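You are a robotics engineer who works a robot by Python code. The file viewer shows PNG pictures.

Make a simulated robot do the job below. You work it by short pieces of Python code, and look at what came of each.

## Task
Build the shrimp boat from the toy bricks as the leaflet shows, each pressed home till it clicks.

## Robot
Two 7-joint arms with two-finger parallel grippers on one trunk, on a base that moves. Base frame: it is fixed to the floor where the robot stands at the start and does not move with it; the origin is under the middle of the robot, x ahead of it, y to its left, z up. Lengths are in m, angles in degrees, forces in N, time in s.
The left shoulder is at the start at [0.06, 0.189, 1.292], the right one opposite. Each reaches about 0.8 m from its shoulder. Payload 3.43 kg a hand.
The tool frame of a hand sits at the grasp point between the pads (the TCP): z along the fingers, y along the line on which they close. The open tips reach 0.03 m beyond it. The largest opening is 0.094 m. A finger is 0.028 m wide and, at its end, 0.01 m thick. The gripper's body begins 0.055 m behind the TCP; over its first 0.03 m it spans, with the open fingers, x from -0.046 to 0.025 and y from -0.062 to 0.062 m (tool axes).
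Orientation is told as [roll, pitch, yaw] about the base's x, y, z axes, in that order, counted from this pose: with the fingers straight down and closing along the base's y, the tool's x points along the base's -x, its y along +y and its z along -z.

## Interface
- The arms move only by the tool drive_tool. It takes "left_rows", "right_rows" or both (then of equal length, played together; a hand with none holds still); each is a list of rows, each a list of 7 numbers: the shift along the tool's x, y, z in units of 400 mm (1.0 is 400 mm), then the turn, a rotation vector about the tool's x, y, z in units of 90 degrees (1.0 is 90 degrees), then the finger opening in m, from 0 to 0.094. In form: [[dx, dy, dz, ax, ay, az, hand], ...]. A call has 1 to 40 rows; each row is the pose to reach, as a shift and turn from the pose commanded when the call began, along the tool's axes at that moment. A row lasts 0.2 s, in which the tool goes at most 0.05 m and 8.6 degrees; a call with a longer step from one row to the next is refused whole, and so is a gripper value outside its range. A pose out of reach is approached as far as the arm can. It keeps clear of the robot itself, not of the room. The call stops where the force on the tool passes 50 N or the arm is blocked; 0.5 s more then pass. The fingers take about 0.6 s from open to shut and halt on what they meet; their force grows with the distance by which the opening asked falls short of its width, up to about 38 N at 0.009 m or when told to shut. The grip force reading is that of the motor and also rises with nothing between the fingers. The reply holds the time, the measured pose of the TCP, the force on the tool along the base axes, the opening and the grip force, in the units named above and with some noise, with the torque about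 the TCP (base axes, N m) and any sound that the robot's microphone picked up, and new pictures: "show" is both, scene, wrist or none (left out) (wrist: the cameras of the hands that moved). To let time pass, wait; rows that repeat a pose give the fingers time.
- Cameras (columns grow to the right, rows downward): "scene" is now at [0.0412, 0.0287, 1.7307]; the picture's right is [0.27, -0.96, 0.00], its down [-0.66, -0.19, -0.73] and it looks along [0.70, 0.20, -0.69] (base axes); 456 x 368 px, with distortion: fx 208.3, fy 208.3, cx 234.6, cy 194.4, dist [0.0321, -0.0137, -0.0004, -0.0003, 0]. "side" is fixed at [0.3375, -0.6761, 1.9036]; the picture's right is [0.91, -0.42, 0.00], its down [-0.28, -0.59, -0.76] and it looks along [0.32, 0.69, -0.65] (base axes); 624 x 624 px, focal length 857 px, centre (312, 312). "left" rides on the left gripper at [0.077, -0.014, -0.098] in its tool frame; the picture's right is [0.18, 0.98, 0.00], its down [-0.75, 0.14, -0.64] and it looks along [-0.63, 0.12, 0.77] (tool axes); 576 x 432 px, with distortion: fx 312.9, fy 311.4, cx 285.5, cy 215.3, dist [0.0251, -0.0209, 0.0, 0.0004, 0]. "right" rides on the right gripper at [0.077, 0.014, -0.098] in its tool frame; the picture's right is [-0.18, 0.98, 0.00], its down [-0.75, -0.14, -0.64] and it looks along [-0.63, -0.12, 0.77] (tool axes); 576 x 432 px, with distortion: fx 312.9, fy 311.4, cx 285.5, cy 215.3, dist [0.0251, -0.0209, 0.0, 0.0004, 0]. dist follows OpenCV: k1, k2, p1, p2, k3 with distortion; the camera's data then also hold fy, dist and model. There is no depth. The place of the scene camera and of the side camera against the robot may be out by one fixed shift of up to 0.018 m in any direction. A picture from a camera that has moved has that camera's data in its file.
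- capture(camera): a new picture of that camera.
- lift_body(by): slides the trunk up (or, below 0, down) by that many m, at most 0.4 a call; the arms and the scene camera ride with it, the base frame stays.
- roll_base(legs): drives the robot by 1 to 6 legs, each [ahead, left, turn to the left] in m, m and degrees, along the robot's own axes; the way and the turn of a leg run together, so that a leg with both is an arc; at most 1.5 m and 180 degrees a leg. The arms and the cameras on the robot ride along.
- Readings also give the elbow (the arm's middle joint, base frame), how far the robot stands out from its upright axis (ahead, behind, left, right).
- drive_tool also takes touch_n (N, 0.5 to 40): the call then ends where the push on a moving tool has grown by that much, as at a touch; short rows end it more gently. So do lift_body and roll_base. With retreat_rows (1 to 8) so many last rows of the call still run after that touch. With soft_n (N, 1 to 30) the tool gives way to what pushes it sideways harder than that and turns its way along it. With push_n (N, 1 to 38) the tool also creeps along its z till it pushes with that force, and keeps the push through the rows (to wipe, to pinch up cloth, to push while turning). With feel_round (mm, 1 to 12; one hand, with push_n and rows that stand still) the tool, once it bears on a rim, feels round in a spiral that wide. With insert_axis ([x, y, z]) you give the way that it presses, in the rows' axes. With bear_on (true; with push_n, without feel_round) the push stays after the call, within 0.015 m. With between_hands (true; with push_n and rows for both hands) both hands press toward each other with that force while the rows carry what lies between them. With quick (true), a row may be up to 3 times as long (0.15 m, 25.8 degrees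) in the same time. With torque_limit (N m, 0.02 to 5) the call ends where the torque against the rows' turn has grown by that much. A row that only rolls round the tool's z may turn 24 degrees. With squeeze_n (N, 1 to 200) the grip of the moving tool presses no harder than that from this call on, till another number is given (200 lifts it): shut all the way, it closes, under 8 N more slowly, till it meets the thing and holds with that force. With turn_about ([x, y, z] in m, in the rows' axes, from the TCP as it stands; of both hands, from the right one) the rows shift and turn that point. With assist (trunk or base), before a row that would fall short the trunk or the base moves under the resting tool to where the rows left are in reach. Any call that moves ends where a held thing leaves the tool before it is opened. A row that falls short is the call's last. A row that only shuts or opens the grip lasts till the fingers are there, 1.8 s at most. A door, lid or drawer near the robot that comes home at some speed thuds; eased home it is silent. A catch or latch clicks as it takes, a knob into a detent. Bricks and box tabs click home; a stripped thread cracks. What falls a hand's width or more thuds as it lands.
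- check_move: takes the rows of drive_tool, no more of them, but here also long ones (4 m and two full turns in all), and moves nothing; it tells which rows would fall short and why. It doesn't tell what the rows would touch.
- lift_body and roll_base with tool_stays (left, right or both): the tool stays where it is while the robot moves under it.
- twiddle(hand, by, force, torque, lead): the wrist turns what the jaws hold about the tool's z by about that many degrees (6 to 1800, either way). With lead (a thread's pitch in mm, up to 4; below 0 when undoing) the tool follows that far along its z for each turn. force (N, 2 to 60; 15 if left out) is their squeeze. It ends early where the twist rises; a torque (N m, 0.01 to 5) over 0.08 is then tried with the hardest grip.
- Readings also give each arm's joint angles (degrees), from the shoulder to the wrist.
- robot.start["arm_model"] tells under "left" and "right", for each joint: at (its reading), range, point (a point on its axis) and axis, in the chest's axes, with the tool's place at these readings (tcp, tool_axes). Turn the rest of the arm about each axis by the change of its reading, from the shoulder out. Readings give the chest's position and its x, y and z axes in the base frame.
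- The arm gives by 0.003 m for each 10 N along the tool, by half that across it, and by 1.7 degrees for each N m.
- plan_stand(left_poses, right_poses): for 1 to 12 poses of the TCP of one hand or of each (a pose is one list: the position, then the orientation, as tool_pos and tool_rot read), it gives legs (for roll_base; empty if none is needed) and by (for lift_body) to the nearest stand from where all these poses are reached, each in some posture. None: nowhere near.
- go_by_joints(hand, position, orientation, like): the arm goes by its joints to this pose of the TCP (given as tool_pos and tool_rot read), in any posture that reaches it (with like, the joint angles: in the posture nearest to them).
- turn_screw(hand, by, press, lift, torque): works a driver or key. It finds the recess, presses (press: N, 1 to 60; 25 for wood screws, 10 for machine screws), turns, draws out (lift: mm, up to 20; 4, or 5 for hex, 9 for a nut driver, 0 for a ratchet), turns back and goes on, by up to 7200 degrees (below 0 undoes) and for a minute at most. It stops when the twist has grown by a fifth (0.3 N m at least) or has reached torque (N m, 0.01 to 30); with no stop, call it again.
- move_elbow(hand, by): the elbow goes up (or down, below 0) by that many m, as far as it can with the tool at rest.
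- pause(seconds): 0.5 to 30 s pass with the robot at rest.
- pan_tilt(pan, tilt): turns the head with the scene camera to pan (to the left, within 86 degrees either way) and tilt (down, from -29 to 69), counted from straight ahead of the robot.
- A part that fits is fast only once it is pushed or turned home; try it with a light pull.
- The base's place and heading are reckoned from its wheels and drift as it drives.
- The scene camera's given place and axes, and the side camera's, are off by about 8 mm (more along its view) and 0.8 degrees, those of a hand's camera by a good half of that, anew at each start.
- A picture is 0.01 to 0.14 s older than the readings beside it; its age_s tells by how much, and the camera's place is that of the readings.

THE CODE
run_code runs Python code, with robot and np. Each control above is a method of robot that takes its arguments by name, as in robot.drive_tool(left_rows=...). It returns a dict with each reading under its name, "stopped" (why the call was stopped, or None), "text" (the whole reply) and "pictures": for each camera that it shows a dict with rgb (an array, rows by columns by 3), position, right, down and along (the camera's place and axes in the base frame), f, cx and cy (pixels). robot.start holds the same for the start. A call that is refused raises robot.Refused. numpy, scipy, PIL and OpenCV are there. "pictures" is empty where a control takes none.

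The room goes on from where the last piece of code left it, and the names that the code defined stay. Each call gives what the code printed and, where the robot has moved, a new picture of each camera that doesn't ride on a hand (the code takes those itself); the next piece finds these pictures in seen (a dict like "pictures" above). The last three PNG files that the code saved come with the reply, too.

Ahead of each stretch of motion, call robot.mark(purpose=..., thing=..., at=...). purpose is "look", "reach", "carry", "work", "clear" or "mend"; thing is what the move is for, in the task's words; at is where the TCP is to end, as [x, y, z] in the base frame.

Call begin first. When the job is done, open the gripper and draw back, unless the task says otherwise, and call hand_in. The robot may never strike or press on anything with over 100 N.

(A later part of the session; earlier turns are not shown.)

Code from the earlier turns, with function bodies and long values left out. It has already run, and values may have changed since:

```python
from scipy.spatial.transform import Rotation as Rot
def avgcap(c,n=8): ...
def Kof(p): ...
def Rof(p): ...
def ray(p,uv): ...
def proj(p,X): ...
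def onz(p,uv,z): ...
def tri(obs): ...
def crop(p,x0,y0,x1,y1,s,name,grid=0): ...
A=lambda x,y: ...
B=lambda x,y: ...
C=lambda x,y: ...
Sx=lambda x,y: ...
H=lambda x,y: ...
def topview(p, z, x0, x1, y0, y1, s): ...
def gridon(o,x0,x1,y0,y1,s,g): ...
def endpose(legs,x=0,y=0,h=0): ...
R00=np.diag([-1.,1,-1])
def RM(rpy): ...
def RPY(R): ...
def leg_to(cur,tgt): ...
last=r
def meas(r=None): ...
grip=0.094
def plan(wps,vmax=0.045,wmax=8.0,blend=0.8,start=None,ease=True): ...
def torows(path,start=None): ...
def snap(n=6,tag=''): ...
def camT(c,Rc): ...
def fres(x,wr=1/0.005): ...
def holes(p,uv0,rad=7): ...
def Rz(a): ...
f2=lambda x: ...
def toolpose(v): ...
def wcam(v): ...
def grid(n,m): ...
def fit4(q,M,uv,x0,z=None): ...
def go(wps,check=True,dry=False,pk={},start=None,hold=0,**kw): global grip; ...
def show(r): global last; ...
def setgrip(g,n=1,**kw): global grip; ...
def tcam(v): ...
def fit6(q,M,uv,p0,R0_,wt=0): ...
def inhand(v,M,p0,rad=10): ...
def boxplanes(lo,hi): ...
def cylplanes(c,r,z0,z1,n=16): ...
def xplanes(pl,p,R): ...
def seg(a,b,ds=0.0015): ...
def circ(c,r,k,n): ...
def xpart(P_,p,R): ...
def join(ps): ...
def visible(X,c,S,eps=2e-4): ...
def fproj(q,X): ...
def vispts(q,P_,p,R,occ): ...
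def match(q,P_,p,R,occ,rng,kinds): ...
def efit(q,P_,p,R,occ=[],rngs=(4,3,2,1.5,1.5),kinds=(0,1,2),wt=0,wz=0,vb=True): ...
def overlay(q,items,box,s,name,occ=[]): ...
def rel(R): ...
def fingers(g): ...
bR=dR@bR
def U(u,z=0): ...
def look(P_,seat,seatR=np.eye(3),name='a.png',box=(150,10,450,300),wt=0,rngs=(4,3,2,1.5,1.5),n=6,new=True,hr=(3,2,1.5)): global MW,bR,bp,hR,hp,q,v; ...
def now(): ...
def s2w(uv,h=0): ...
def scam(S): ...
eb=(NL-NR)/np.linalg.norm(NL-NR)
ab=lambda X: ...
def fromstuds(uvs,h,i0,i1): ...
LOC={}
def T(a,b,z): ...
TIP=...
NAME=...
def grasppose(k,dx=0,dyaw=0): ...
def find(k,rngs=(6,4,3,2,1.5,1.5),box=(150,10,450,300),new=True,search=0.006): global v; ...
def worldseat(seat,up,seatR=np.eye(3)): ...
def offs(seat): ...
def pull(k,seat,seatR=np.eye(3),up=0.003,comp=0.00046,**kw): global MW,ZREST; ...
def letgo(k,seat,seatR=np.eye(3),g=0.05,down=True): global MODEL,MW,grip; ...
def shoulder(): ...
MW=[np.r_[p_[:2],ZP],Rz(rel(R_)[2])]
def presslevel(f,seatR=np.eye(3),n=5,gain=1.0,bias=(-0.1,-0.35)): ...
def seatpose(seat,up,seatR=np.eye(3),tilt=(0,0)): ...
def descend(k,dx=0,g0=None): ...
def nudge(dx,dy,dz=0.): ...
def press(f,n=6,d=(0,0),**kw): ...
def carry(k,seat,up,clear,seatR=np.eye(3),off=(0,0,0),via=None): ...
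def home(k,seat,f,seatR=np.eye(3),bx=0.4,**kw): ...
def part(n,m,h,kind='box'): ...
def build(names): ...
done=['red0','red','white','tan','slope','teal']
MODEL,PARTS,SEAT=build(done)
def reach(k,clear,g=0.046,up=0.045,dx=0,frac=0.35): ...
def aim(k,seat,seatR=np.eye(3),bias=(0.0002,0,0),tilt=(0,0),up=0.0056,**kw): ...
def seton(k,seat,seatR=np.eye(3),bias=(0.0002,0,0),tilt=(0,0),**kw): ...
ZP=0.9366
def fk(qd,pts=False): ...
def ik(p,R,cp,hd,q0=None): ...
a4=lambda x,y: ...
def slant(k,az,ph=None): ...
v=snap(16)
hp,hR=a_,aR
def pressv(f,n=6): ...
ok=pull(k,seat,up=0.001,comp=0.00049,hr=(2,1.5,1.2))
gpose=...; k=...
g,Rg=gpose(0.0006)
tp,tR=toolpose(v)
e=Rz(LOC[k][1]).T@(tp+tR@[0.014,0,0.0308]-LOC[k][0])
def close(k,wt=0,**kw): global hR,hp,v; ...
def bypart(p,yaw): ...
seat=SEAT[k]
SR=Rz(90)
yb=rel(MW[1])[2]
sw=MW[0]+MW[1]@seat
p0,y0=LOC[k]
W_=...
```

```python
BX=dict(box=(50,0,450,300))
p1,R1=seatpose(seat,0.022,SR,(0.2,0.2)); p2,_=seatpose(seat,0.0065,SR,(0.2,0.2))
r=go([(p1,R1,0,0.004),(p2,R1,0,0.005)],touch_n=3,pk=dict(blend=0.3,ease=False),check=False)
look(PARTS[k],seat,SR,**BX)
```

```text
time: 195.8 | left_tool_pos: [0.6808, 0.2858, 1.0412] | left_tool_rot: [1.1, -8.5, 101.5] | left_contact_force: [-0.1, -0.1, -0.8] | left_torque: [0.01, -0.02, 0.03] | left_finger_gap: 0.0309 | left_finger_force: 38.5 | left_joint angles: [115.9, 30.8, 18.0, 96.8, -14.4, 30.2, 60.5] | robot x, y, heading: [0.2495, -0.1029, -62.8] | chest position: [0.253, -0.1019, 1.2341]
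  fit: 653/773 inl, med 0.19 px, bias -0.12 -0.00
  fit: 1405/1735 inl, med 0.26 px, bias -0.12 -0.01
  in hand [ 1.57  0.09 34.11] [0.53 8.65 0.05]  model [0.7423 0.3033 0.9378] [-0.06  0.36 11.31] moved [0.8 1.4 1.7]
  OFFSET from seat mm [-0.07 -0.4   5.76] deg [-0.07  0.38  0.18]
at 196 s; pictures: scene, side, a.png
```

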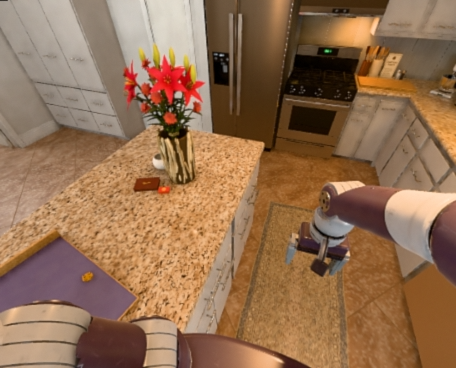

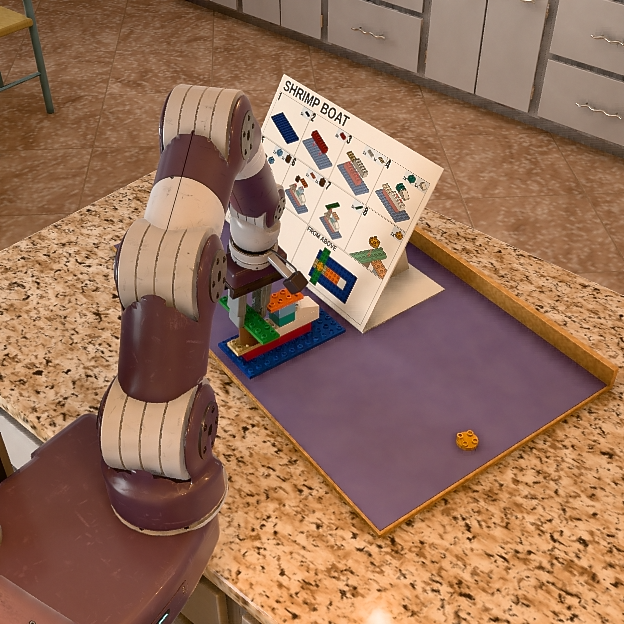

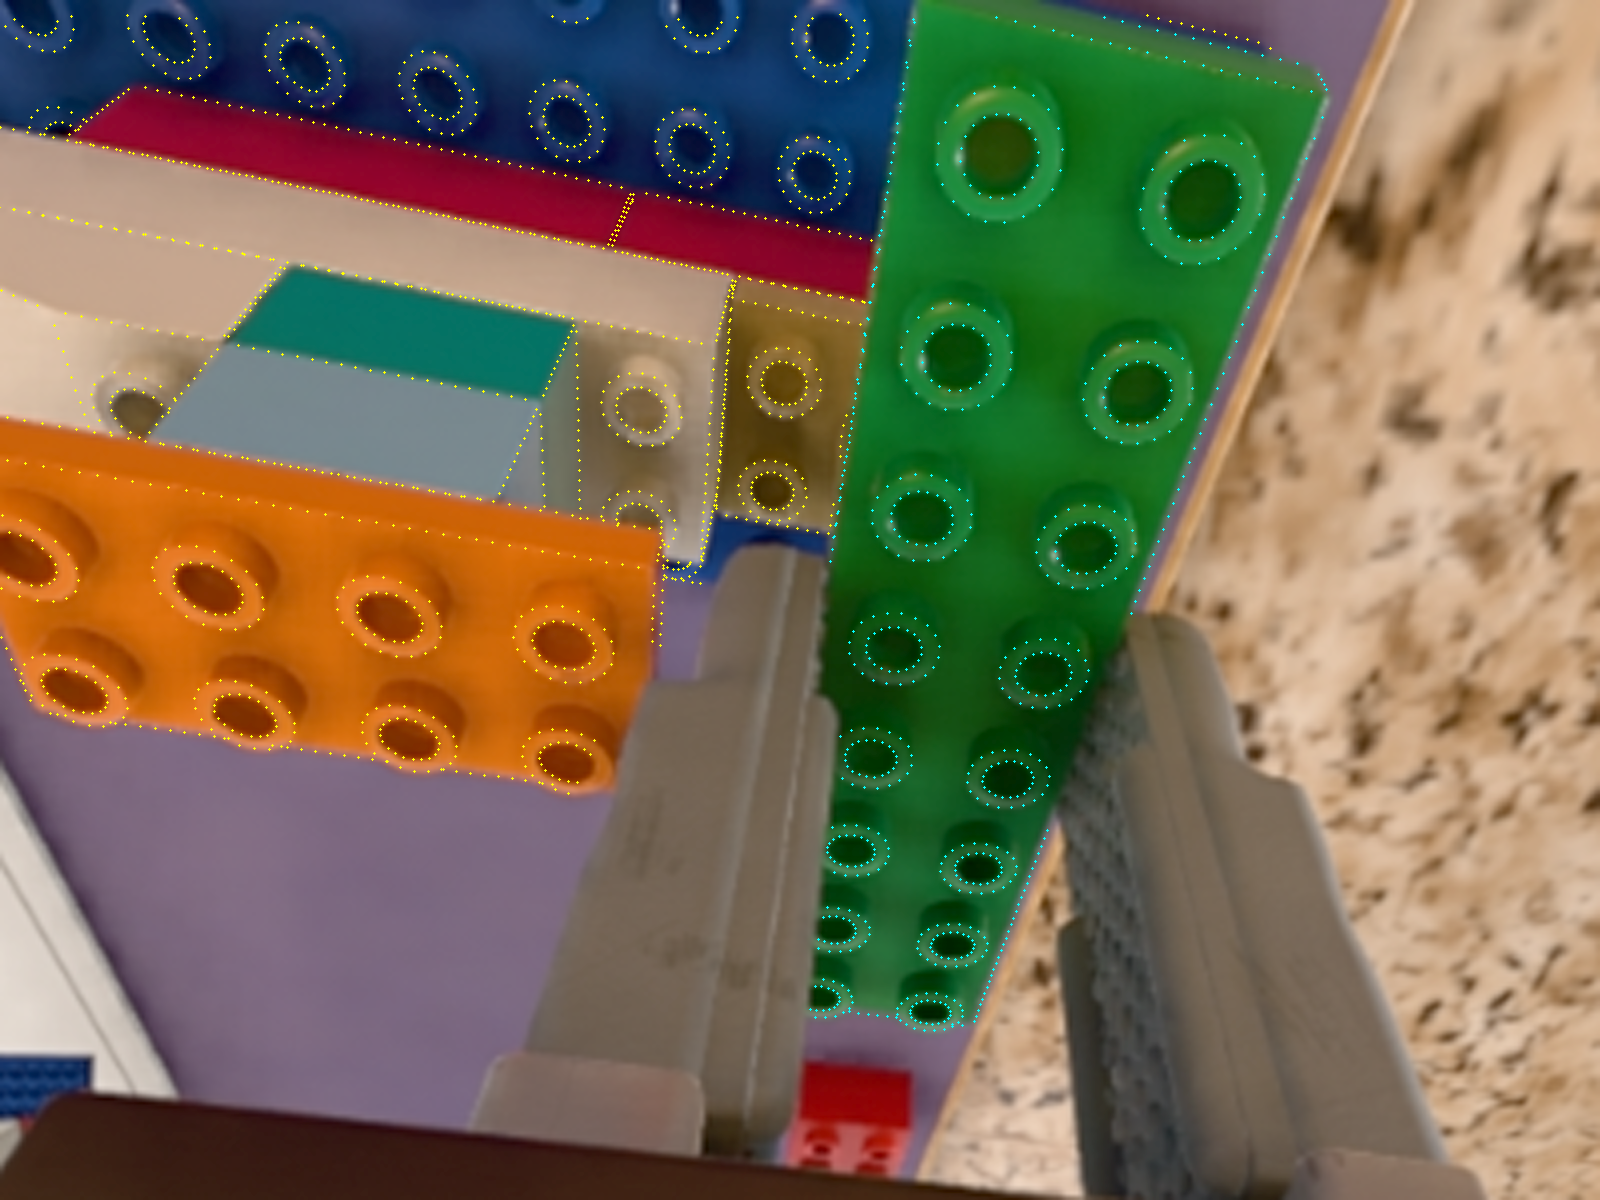

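```python
def pushdown(mm,n=5,side=(0,0)):
    d=bR@np.array([side[0],side[1],-mm])*1e-3/0.4
    rows=[[*map(float,d*min(1,(i+1)/n)),0,0,0,grip] for i in range(n+1)]
    r=robot.drive_tool(left_rows=rows); show(r); return r
ok=seton(k,seat,SR,bias=(0,0.0001,0),**BX); print(ok)
if ok:
    r=pushdown(14); look(PARTS[k],seat,SR,**BX)
```

```text
time: 197.3 | left_tool_pos: [0.6802, 0.2849, 1.0382] | left_tool_rot: [1.1, -8.5, 101.4] | left_contact_force: [0.6, 0.2, -1.2] | left_torque: [-0.07, 0.01, -0.05] | left_finger_gap: 0.0309 | left_finger_force: 38.2 | left_joint angles: [116.0, 31.2, 18.2, 96.6, -14.5, 29.8, 60.5] | robot x, y, heading: [0.2495, -0.1029, -62.8] | chest position: [0.253, -0.1021, 1.2341] | stopped in row 5 (left hand): the force on the tool changed by as much as was asked; the commanded pose now lies on the row's line, as far along as the tool got
  fit: 665/773 inl, med 0.22 px, bias -0.11 0.00
  fit: 1424/1735 inl, med 0.25 px, bias -0.13 -0.01
  in hand [ 1.61  0.02 34.03] [0.77 8.69 0.04]  model [0.7418 0.3026 0.9377] [-0.    0.22 11.51] moved [-0.5 -0.7 -0. ]
  OFFSET from seat mm [0.12 0.24 2.96] deg [-0.11  0.16  0.09]
True
time: 198.7 | left_tool_pos: [0.6802, 0.2856, 1.0345] | left_tool_rot: [0.5, -8.7, 101.4] | left_contact_force: [-2.0, -2.8, 20.4] | left_torque: [-0.1, -0.01, -0.01] | left_finger_gap: 0.0309 | left_finger_force: 37.8 | left_joint angles: [116.1, 31.8, 18.5, 96.3, -14.4, 28.6, 60.5] | robot x, y, heading: [0.2494, -0.103, -62.8] | chest position: [0.252, -0.1039, 1.2341] | heard: click
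  fit: 665/773 inl, med 0.21 px, bias -0.11 0.01
  fit: 1422/1725 inl, med 0.26 px, bias -0.15 -0.04
  in hand [ 1.59  0.06 34.05] [0.73 8.68 0.02]  model [0.7415 0.3022 0.9354] [-0.13  0.27 11.44] moved [-0.3 -0.4 -2.3]
  OFFSET from seat mm [ 0.04  0.41 -0.44] deg [ 0.15 -0.48  0.07]
at 199 s; pictures: scene, side, a.png
```

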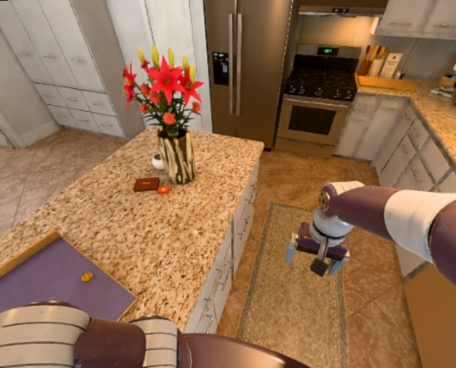

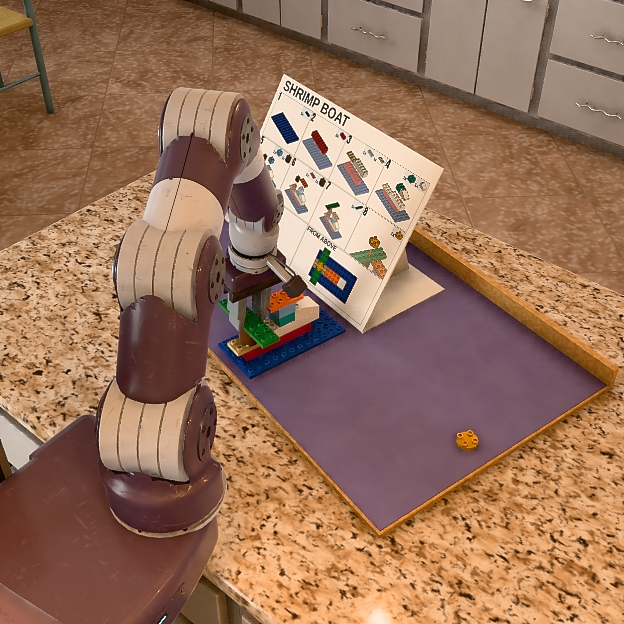

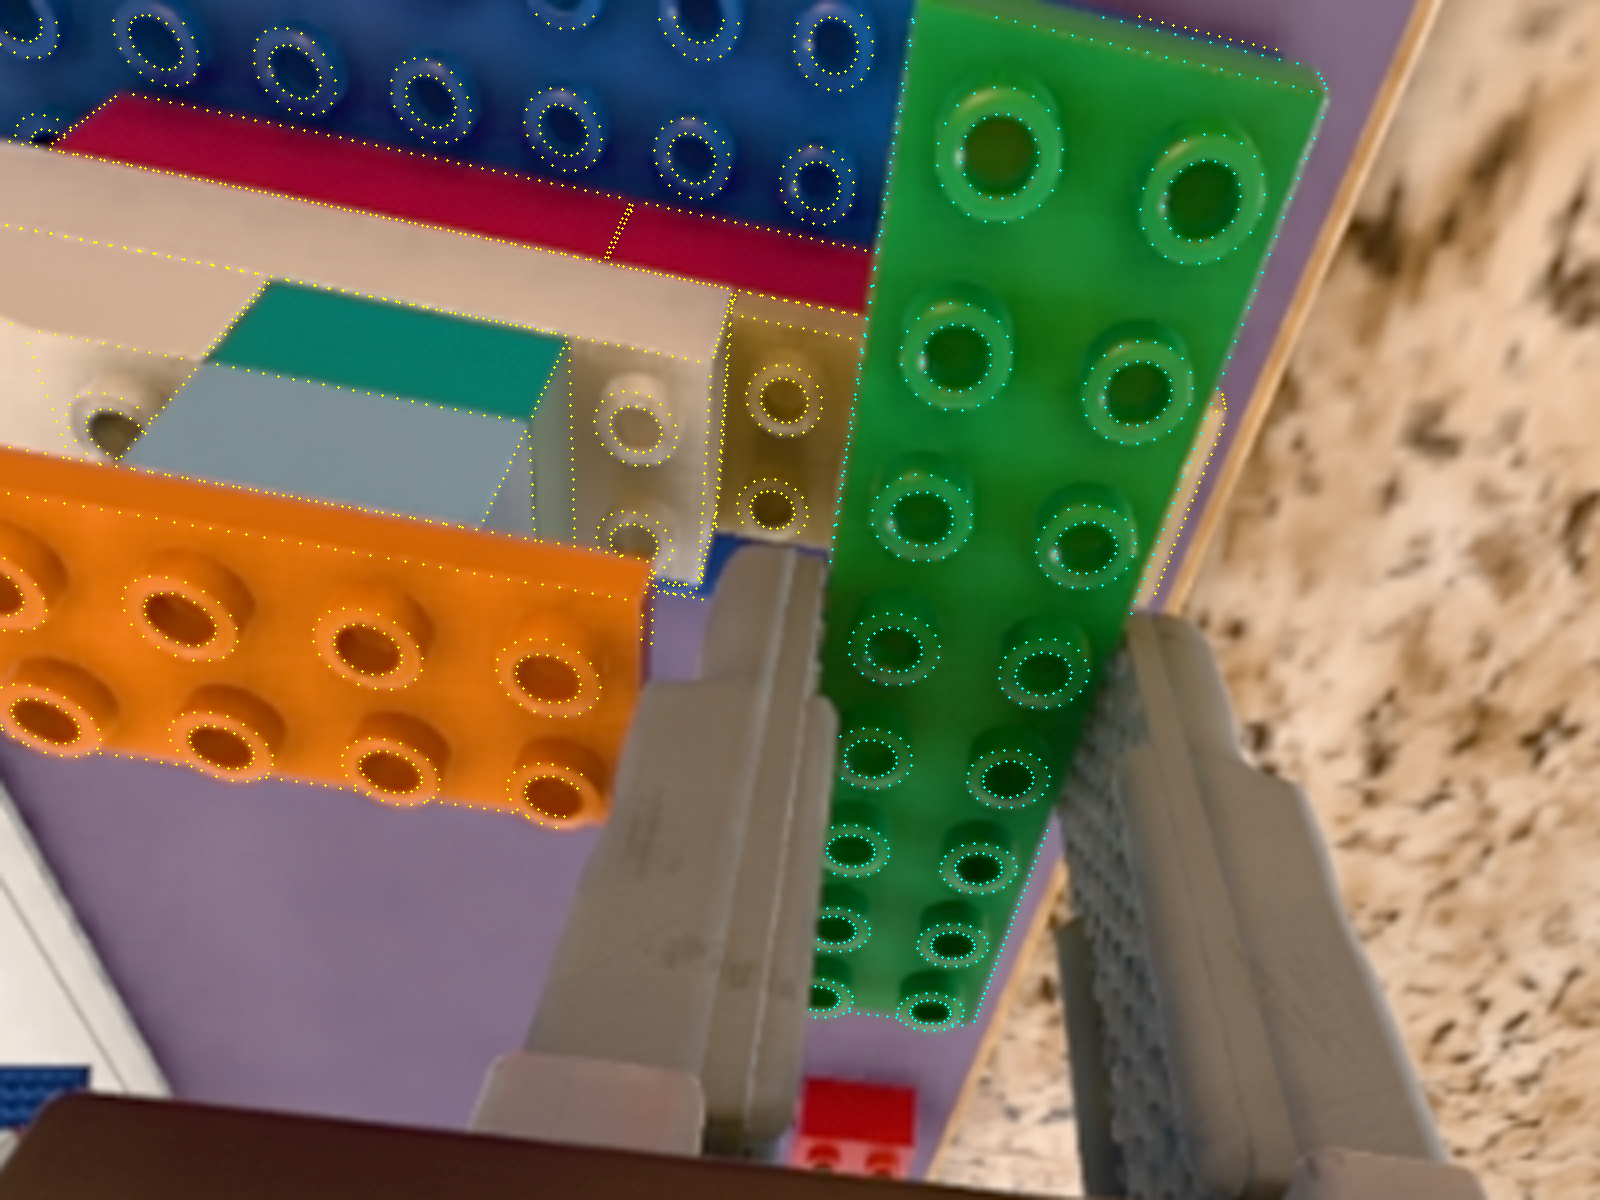

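```python
MW[0][2]=ZP
ok=pull(k,seat,SR,up=0.001,comp=0.00052,**BX); print(ok)
if 'pop' not in last['text'] and offs(seat)[2]<0.2:
    letgo(k,seat,SR,g=0.037,down=MW[0][2]-ZP>0.0003); done.append(k); MW[0][2]=ZP
    k='yellow'; TIP[k]=0.002; g,Rg=grasppose(k); tp,tR=now(); print(LOC[k])
    robot.mark(purpose='reach',thing=NAME[k],at=g.tolist())
    go([(tp+[0,0,0.028],tR,grip,0.009),(tp+[0,0,0.045],tR,grip,0.02),(T(0.07,0.27,tp[2]+0.04),RM([0,-5,96]),0.046),(g+[0,0,0.03],Rg,0.046)])
    find(k)
```

```text
time: 199.5 | left_tool_pos: [0.6807, 0.2861, 1.0347] | left_tool_rot: [1.0, -8.6, 101.4] | left_contact_force: [-1.0, -0.5, -0.1] | left_torque: [-0.01, -0.05, -0.02] | left_finger_gap: 0.0309 | left_finger_force: 38.4 | left_joint angles: [116.1, 31.4, 18.5, 96.5, -14.4, 29.2, 60.5] | robot x, y, heading: [0.2495, -0.1029, -62.8] | chest position: [0.2525, -0.1012, 1.2331]
  fit: 673/773 inl, med 0.21 px, bias -0.12 -0.00
  fit: 1424/1723 inl, med 0.26 px, bias -0.15 -0.02
  in hand [ 1.58  0.05 34.06] [0.75 8.67 0.02]  model [0.7415 0.3029 0.936 ] [-0.07  0.35 11.45] moved [0.2 0.2 0.3]
  OFFSET from seat mm [ 0.26  0.55 -0.32] deg [-0.04 -0.09  0.06]
  lifted -0.6 mm; gap -0.32
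False
time: 200.1 | left_tool_pos: [0.6811, 0.287, 1.0351] | left_tool_rot: [1.0, -8.5, 101.4] | left_contact_force: [0.3, -0.1, 0.2] | left_mean force: [-0.33, -0.41, -0.07] | left_torque: [0.02, -0.01, 0.0] | left_finger_gap: 0.0366 | left_finger_force: 0.0 | left_joint angles: [116.1, 31.5, 18.5, 96.4, -14.4, 29.3, 60.3] | robot x, y, heading: [0.2495, -0.1029, -62.8] | chest position: [0.2525, -0.1011, 1.2334]
(array([ 0.9006, -0.0186,  0.9296]), np.float64(84.98))
check 14 every row is in reach
time: 203.5 | left_tool_pos: [0.9021, -0.0218, 0.9944] | left_tool_rot: [0.0, 0.2, 85.0] | left_contact_force: [0.8, -0.6, -0.6] | left_torque: [-0.02, 0.0, 0.03] | left_finger_gap: 0.0457 | left_finger_force: 0.1 | left_joint angles: [68.8, 43.6, 17.1, 82.5, 0.1, 36.7, 78.8] | robot x, y, heading: [0.2494, -0.1029, -62.8] | chest position: [0.2549, -0.1024, 1.2333]
  found yellow q 0.91 [ 0.8983 -0.017   0.9291] 84.11 shift [-2.2  1.5 -0.5] -0.87 in tool [-2.92  3.1  64.12] [ 0.06 -0.14  0.73]
at 204 s; pictures: scene, side, a.png
```

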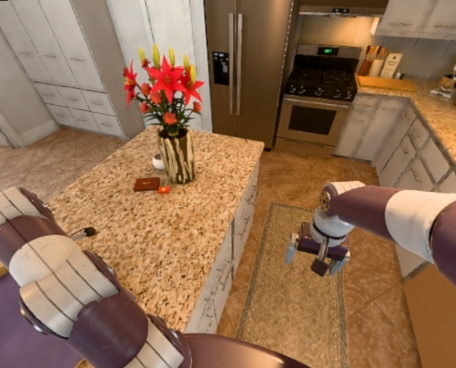

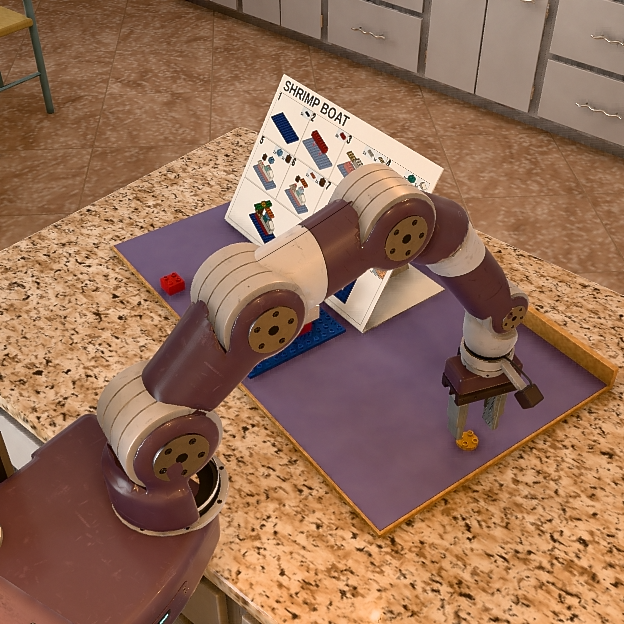

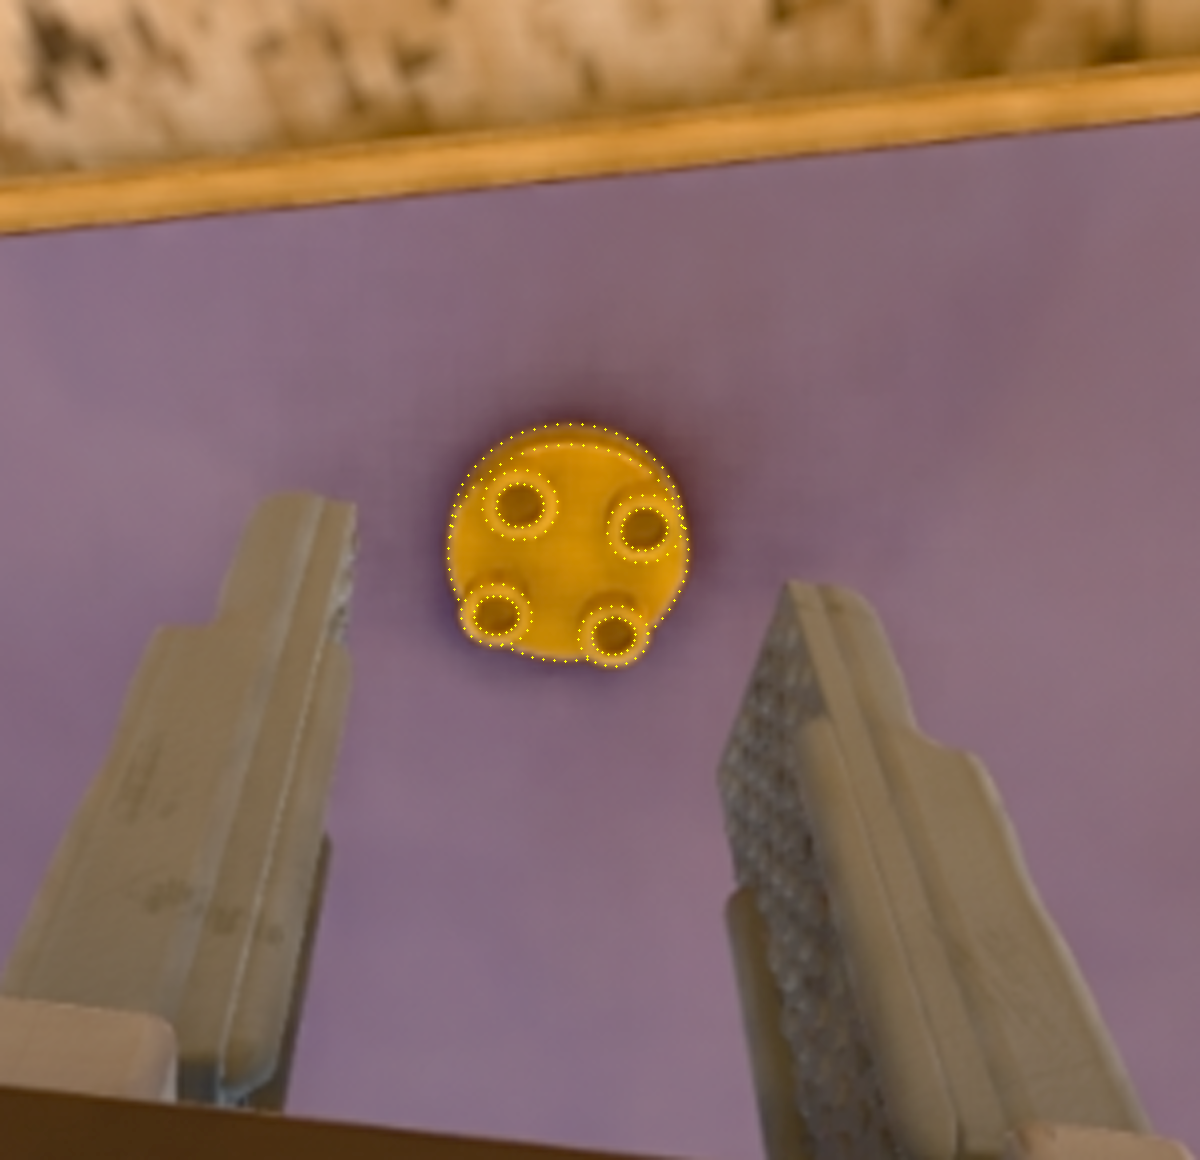

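```python
print(now(), LOC['yellow'], TIP['yellow'], BX, MW, SEAT['yellow'], SR)
```

```text
(array([ 0.9013, -0.0201,  0.9932]), array([[-0.0899, -0.996 , -0.0013],
       [-0.996 ,  0.0899, -0.0023],
       [ 0.0024,  0.0011, -1.    ]])) (array([ 0.8983, -0.017 ,  0.9291]), np.float64(84.11413243028996)) 0.002 {'box': (50, 0, 450, 300)} [array([0.7415, 0.3029, 0.9366]), array([[ 0.9801, -0.1985,  0.    ],
       [ 0.1985,  0.9801,  0.    ],
       [ 0.    ,  0.    ,  1.    ]])] [-0.064   0.      0.0704] [[ 0. -1.  0.]
 [ 1.  0.  0.]
 [ 0.  0.  1.]]
at 204 s; pictures: none, as the robot has not moved
```

```python
k='yellow'
find(k,rngs=(4,3,2,2,1.5,1.5))
P=PARTS[k]; print(P.keys())
for kk,vv in P.items():
    try: print(kk,np.shape(vv))
    except Exception as e: print(kk,len(vv))
print(grasppose(k), grip, TIP)
from PIL import Image
Image.fromarray(v['rgb'].astype(np.uint8)).resize((1152,864),Image.BICUBIC).save('b.png')
```

```text
found yellow q 0.92 [ 0.8983 -0.0171  0.9291] 84.11 shift [-0. -0.  0.] -0.0 in tool [-2.91  3.1  64.12] [ 0.06 -0.14  0.73]
dict_keys(['E', 'S', 'h', 'studs'])
E (288, 7)
S 5
h ()
studs (4, 3)
(array([ 0.8983, -0.0171,  0.9611]), array([[-0.1026, -0.9947,  0.    ],
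       [-0.9947,  0.1026,  0.    ],
       [ 0.    ,  0.    , -1.    ]])) 0.046 {'red': 0.008, 'white': 0.006, 'tan': 0.001, 'teal': 0.006, 'slope': 0.0045, 'lblue': 0.006, 'brown1': 0.006, 'brown2': 0.0065, 'orange': 0.0019, 'green': 0.0012, 'yellow': 0.002}
at 204 s; pictures: a.png, b.png
```

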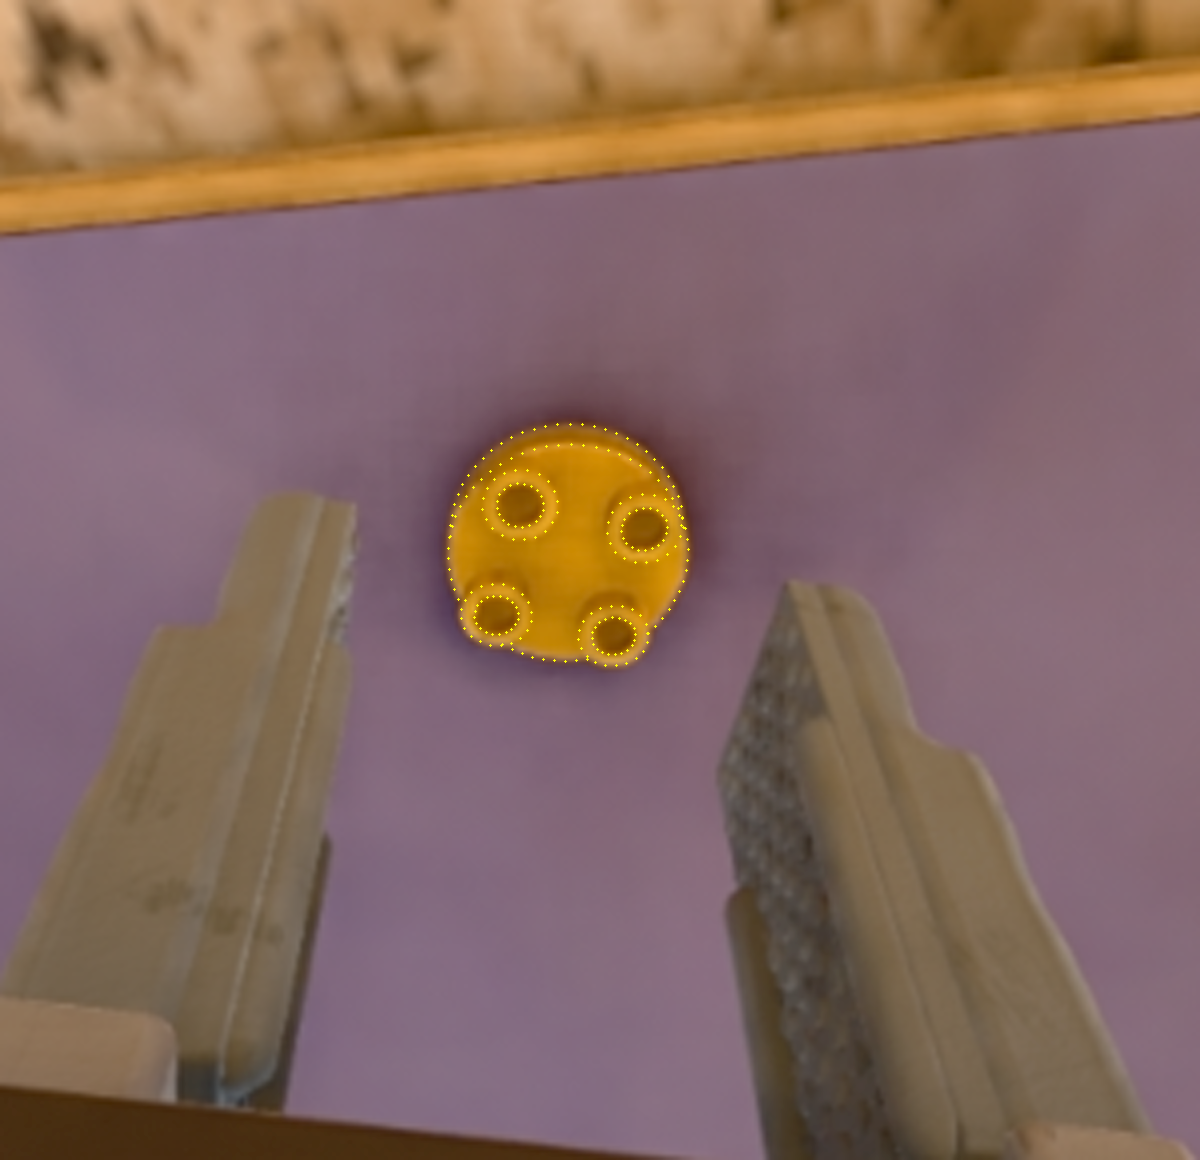

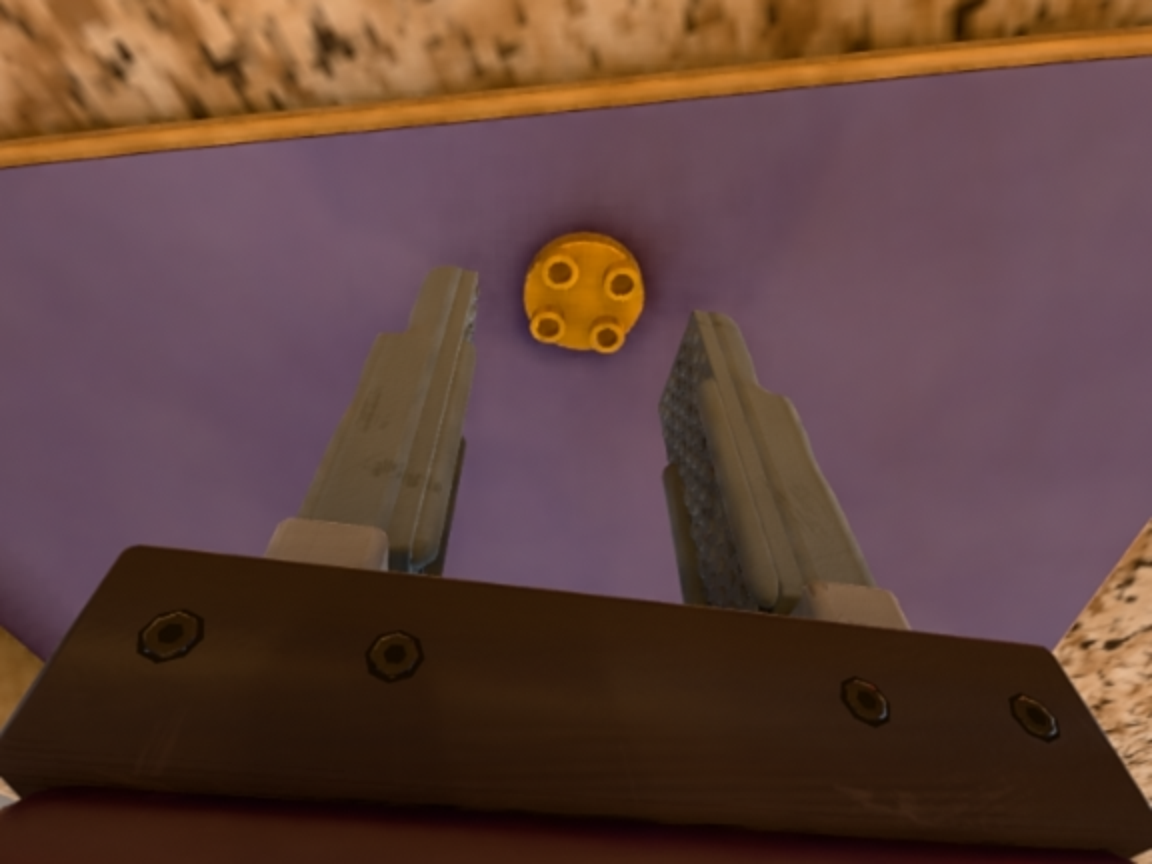

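```python
g,Rg=grasppose(k)
robot.mark(purpose='reach',thing=NAME[k],at=g.tolist())
r=go([(g,Rg,0.042,0.005)],touch_n=2.5,pk=dict(ease=False))
find(k,rngs=(4,3,2,2,1.5,1.5))
```

```text
check 7 every row is in reach
time: 205.7 | left_tool_pos: [0.8977, -0.0186, 0.9623] | left_tool_rot: [-0.1, -0.2, 84.3] | left_contact_force: [0.0, 0.0, 0.7] | left_torque: [-0.01, -0.01, -0.01] | left_finger_gap: 0.0426 | left_finger_force: 0.0 | left_joint angles: [69.1, 46.8, 18.8, 81.5, -0.4, 32.7, 78.3] | robot x, y, heading: [0.2495, -0.1029, -62.8] | chest position: [0.2551, -0.1026, 1.2333] | stopped in row 7 (left hand): the force on the tool changed by as much as was asked; the commanded pose now lies on the row's line, as far along as the tool got
  found yellow q 0.85 [ 0.8988 -0.0166  0.9302] 84.07 shift [0.4 0.5 1.1] -0.04 in tool [ 0.05 -0.68 31.69] [0.   0.28 0.36]
at 206 s; pictures: scene, side, a.png
```

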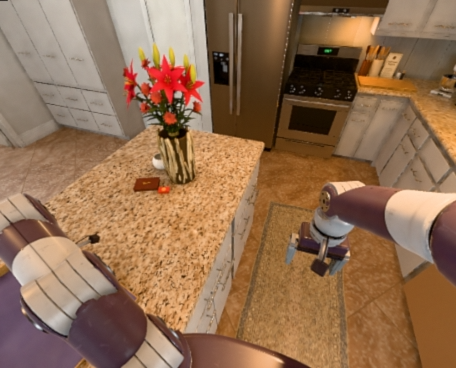

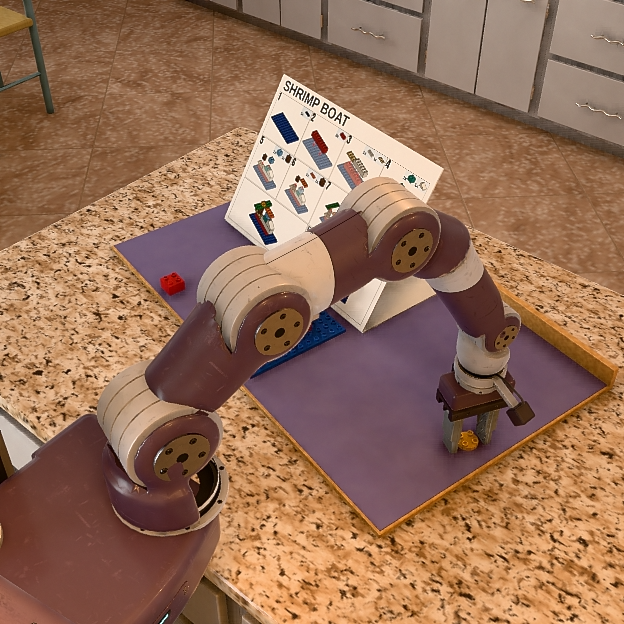

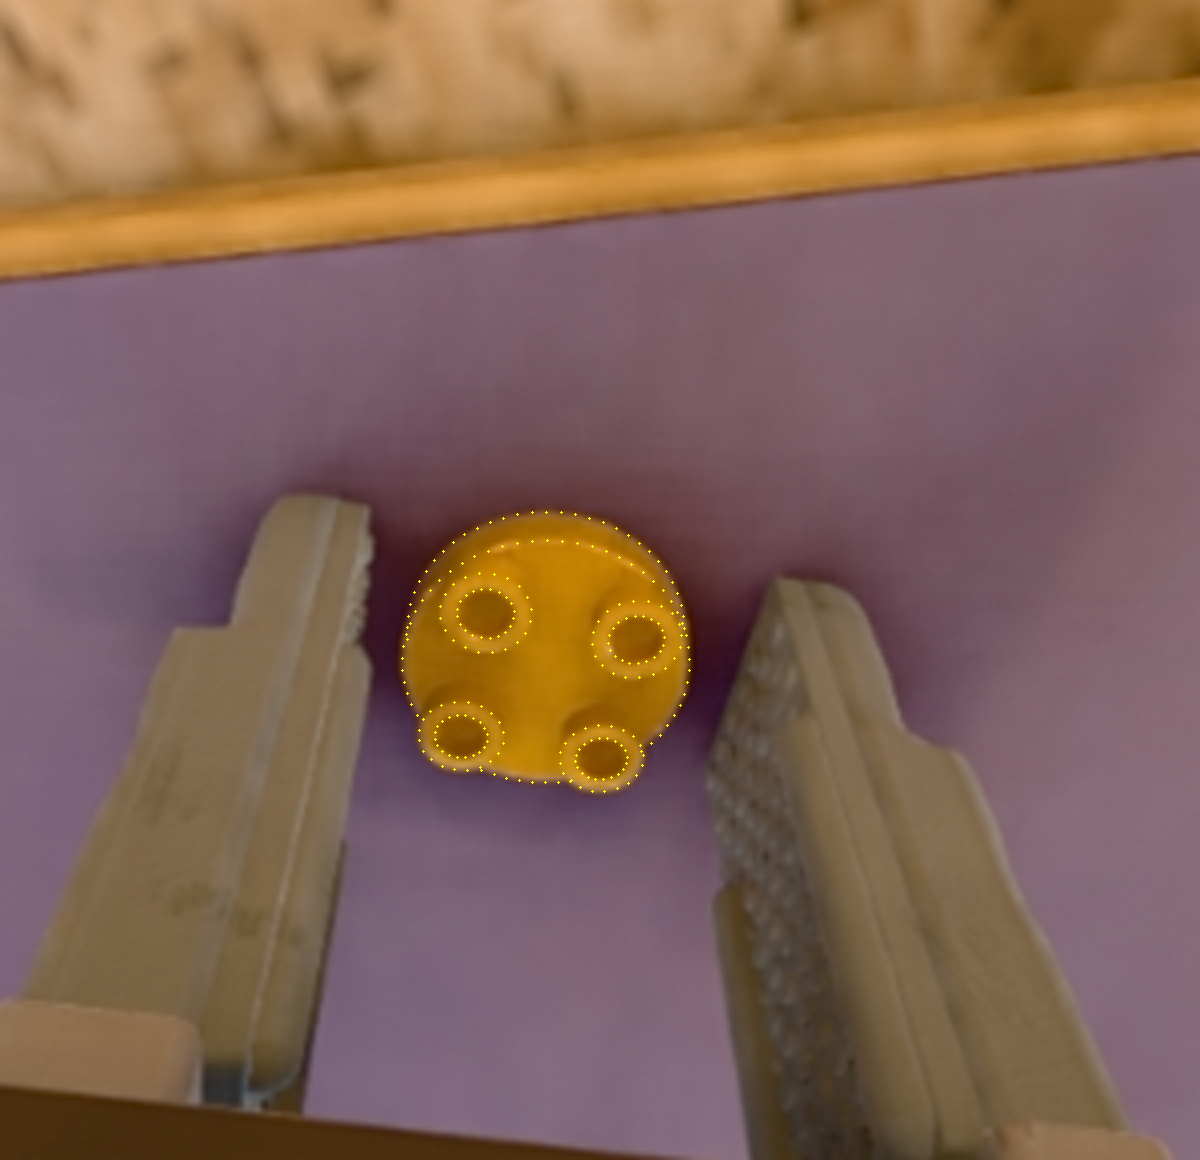

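```python
tp,tR=toolpose(v); hp=tR.T@(LOC[k][0]-tp); hp[1]=0; hp[2]+=0.001; hR=tR.T@Rz(LOC[k][1])
r=robot.drive_tool(left_rows=[[0,-0.0004/.4,-0.0010/.4,0,0,0,0.038],[0,-0.0004/.4,-0.0010/.4,0,0,0,0.0]]); grip=0.0; show(r)
v=snap(6,k+' grip'); q=tcam(v); fo=fingers(v['gap'])
hp,hR=efit(q,PARTS[k],hp,hR,fo,rngs=(5,3,2,1.5,1.5),wt=0); print('  in hand',(hp*1e3).round(2),rel(hR@R00))
overlay(q,[(PARTS[k],hp,hR)],(150,10,450,300),4,'a.png',fo)
print(worldseat(SEAT[k],0.025,SR), RPY(worldseat(SEAT[k],0.025,SR)[1]))
```

```text
time: 206.6 | left_tool_pos: [0.8978, -0.0178, 0.9635] | left_tool_rot: [0.1, -0.3, 84.4] | left_contact_force: [-0.5, 0.5, -1.1] | left_torque: [0.04, -0.03, -0.02] | left_finger_gap: 0.0302 | left_finger_force: 37.6 | left_joint angles: [69.1, 46.8, 18.7, 81.4, -0.4, 33.1, 78.4] | robot x, y, heading: [0.2495, -0.103, -62.8] | chest position: [0.2552, -0.1026, 1.2333]
  fit: 164/204 inl, med 0.16 px, bias -0.05 -0.08
  in hand [ 0.14  0.31 30.02] [-4.57  0.09  0.07]
(array([0.679 , 0.2904, 1.062 ]), array([[ 0.2007, -0.9796,  0.    ],
       [-0.9796, -0.2007,  0.    ],
       [ 0.    ,  0.    , -1.    ]])) [  0.     0.   101.58]
at 207 s; pictures: scene, side, a.png
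```

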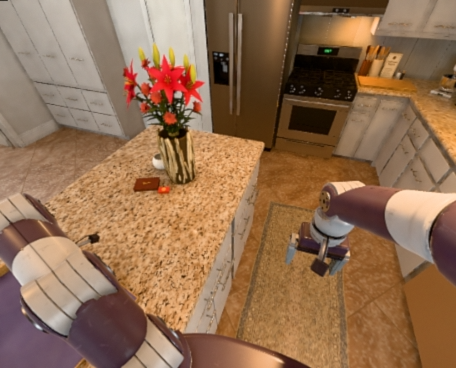

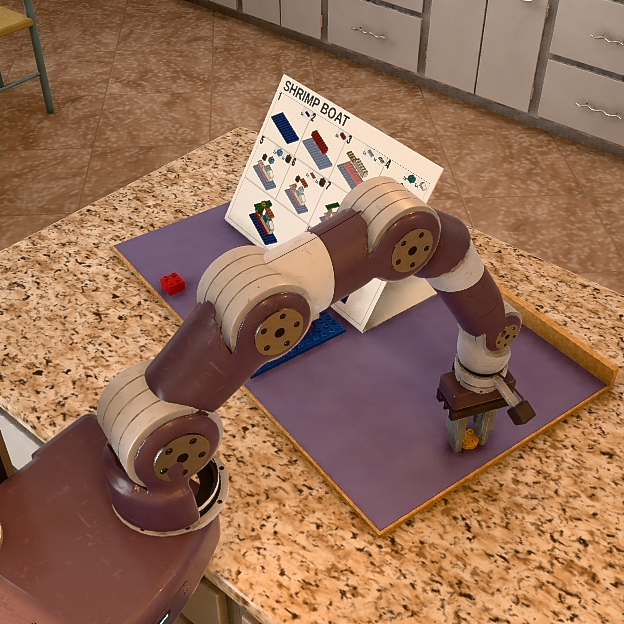

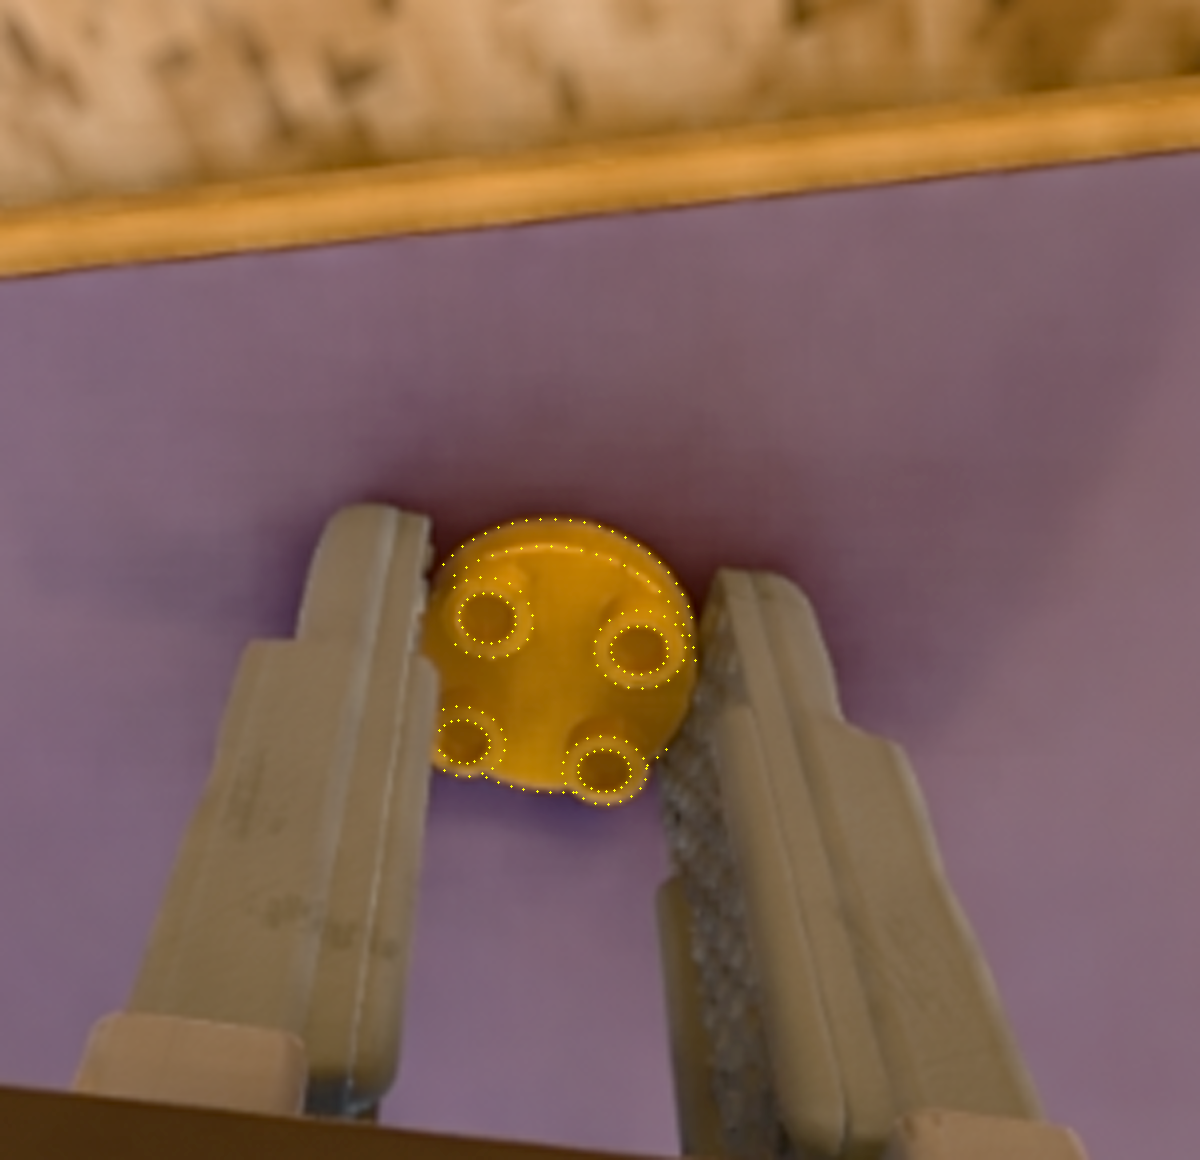

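```python
v=snap(12,k+' grip'); q=tcam(v); fo=fingers(v['gap'])
hp0,hR0=hp.copy(),hR.copy()
for roll in [-8,-6,-4.5,-3,-1.5,0,2]:
    for z in [0.030,0.0325]:
        R_=Rot.from_euler('x',roll,degrees=True).as_matrix()@R00.T
        p_,R2=efit(q,PARTS[k],np.array([0.0001,0.0003,z])+ (z-0.030)*np.array([-0.6,0.11,0]),R_,fo,rngs=(3,2,1.5,1.5),wt=1e4,vb=False)
        idx,tg_,nr,w,n=match(q,PARTS[k],p_,R2,fo,1.5,(0,1,2)); X=PARTS[k]['E'][idx,:3]
        e=((fproj(q,X@R2.T+p_)-tg_)*nr).sum(1)
        print(roll,z,(p_*1e3).round(2),rel(R2@R00),'q %.2f'%efit.q,'med %.3f'%np.median(np.abs(e)),'mean %.3f'%np.mean(np.minimum(np.abs(e),1)))
im=Image.fromarray(np.clip(v['rgb'].astype(float)*1.3,0,255).astype(np.uint8)).crop((220,115,370,235)).resize((1350,1080),Image.LANCZOS); im.save('b.png')
```

```text
-8 0.03 [ 0.    0.86 30.27] [-8.   -0.06 -0.84] q 0.71 med 0.397 mean 0.434
-8 0.0325 [ 0.03  0.85 30.23] [-8.   -0.06 -0.81] q 0.72 med 0.395 mean 0.436
-6 0.03 [ 0.09  0.53 30.07] [-6.   -0.02 -0.37] q 0.80 med 0.233 mean 0.321
-6 0.0325 [ 0.08  0.53 30.09] [-6.   -0.02 -0.34] q 0.80 med 0.237 mean 0.320
-4.5 0.03 [ 0.11  0.3  30.05] [-4.5  0.   0.1] q 0.80 med 0.183 mean 0.286
-4.5 0.0325 [ 0.11  0.3  30.05] [-4.5   0.    0.11] q 0.79 med 0.187 mean 0.282
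-3 0.03 [ 0.19  0.02 29.92] [-3.    0.02  0.63] q 0.80 med 0.241 mean 0.315
-3 0.0325 [ 0.2   0.03 29.92] [-3.    0.02  0.63] q 0.81 med 0.238 mean 0.308
-1.5 0.03 [ 0.32 -0.25 29.73] [-1.5   0.02  1.21] q 0.74 med 0.344 mean 0.393
-1.5 0.0325 [ 0.33 -0.26 29.7 ] [-1.5   0.02  1.23] q 0.73 med 0.346 mean 0.392
0 0.03 [ 0.78 -0.59 29.01] [-0.   -0.    1.78] q 0.65 med 0.398 mean 0.468
0 0.0325 [ 0.71 -0.58 29.11] [-0.   -0.    1.78] q 0.67 med 0.406 mean 0.470
2 0.03 [ 1.01 -1.   28.63] [ 2.   -0.04  2.39] q 0.50 med 0.566 mean 0.566
2 0.0325 [ 0.56 -0.95 29.34] [ 2.   -0.04  2.47] q 0.50 med 0.563 mean 0.581
at 207 s; pictures: b.png
```

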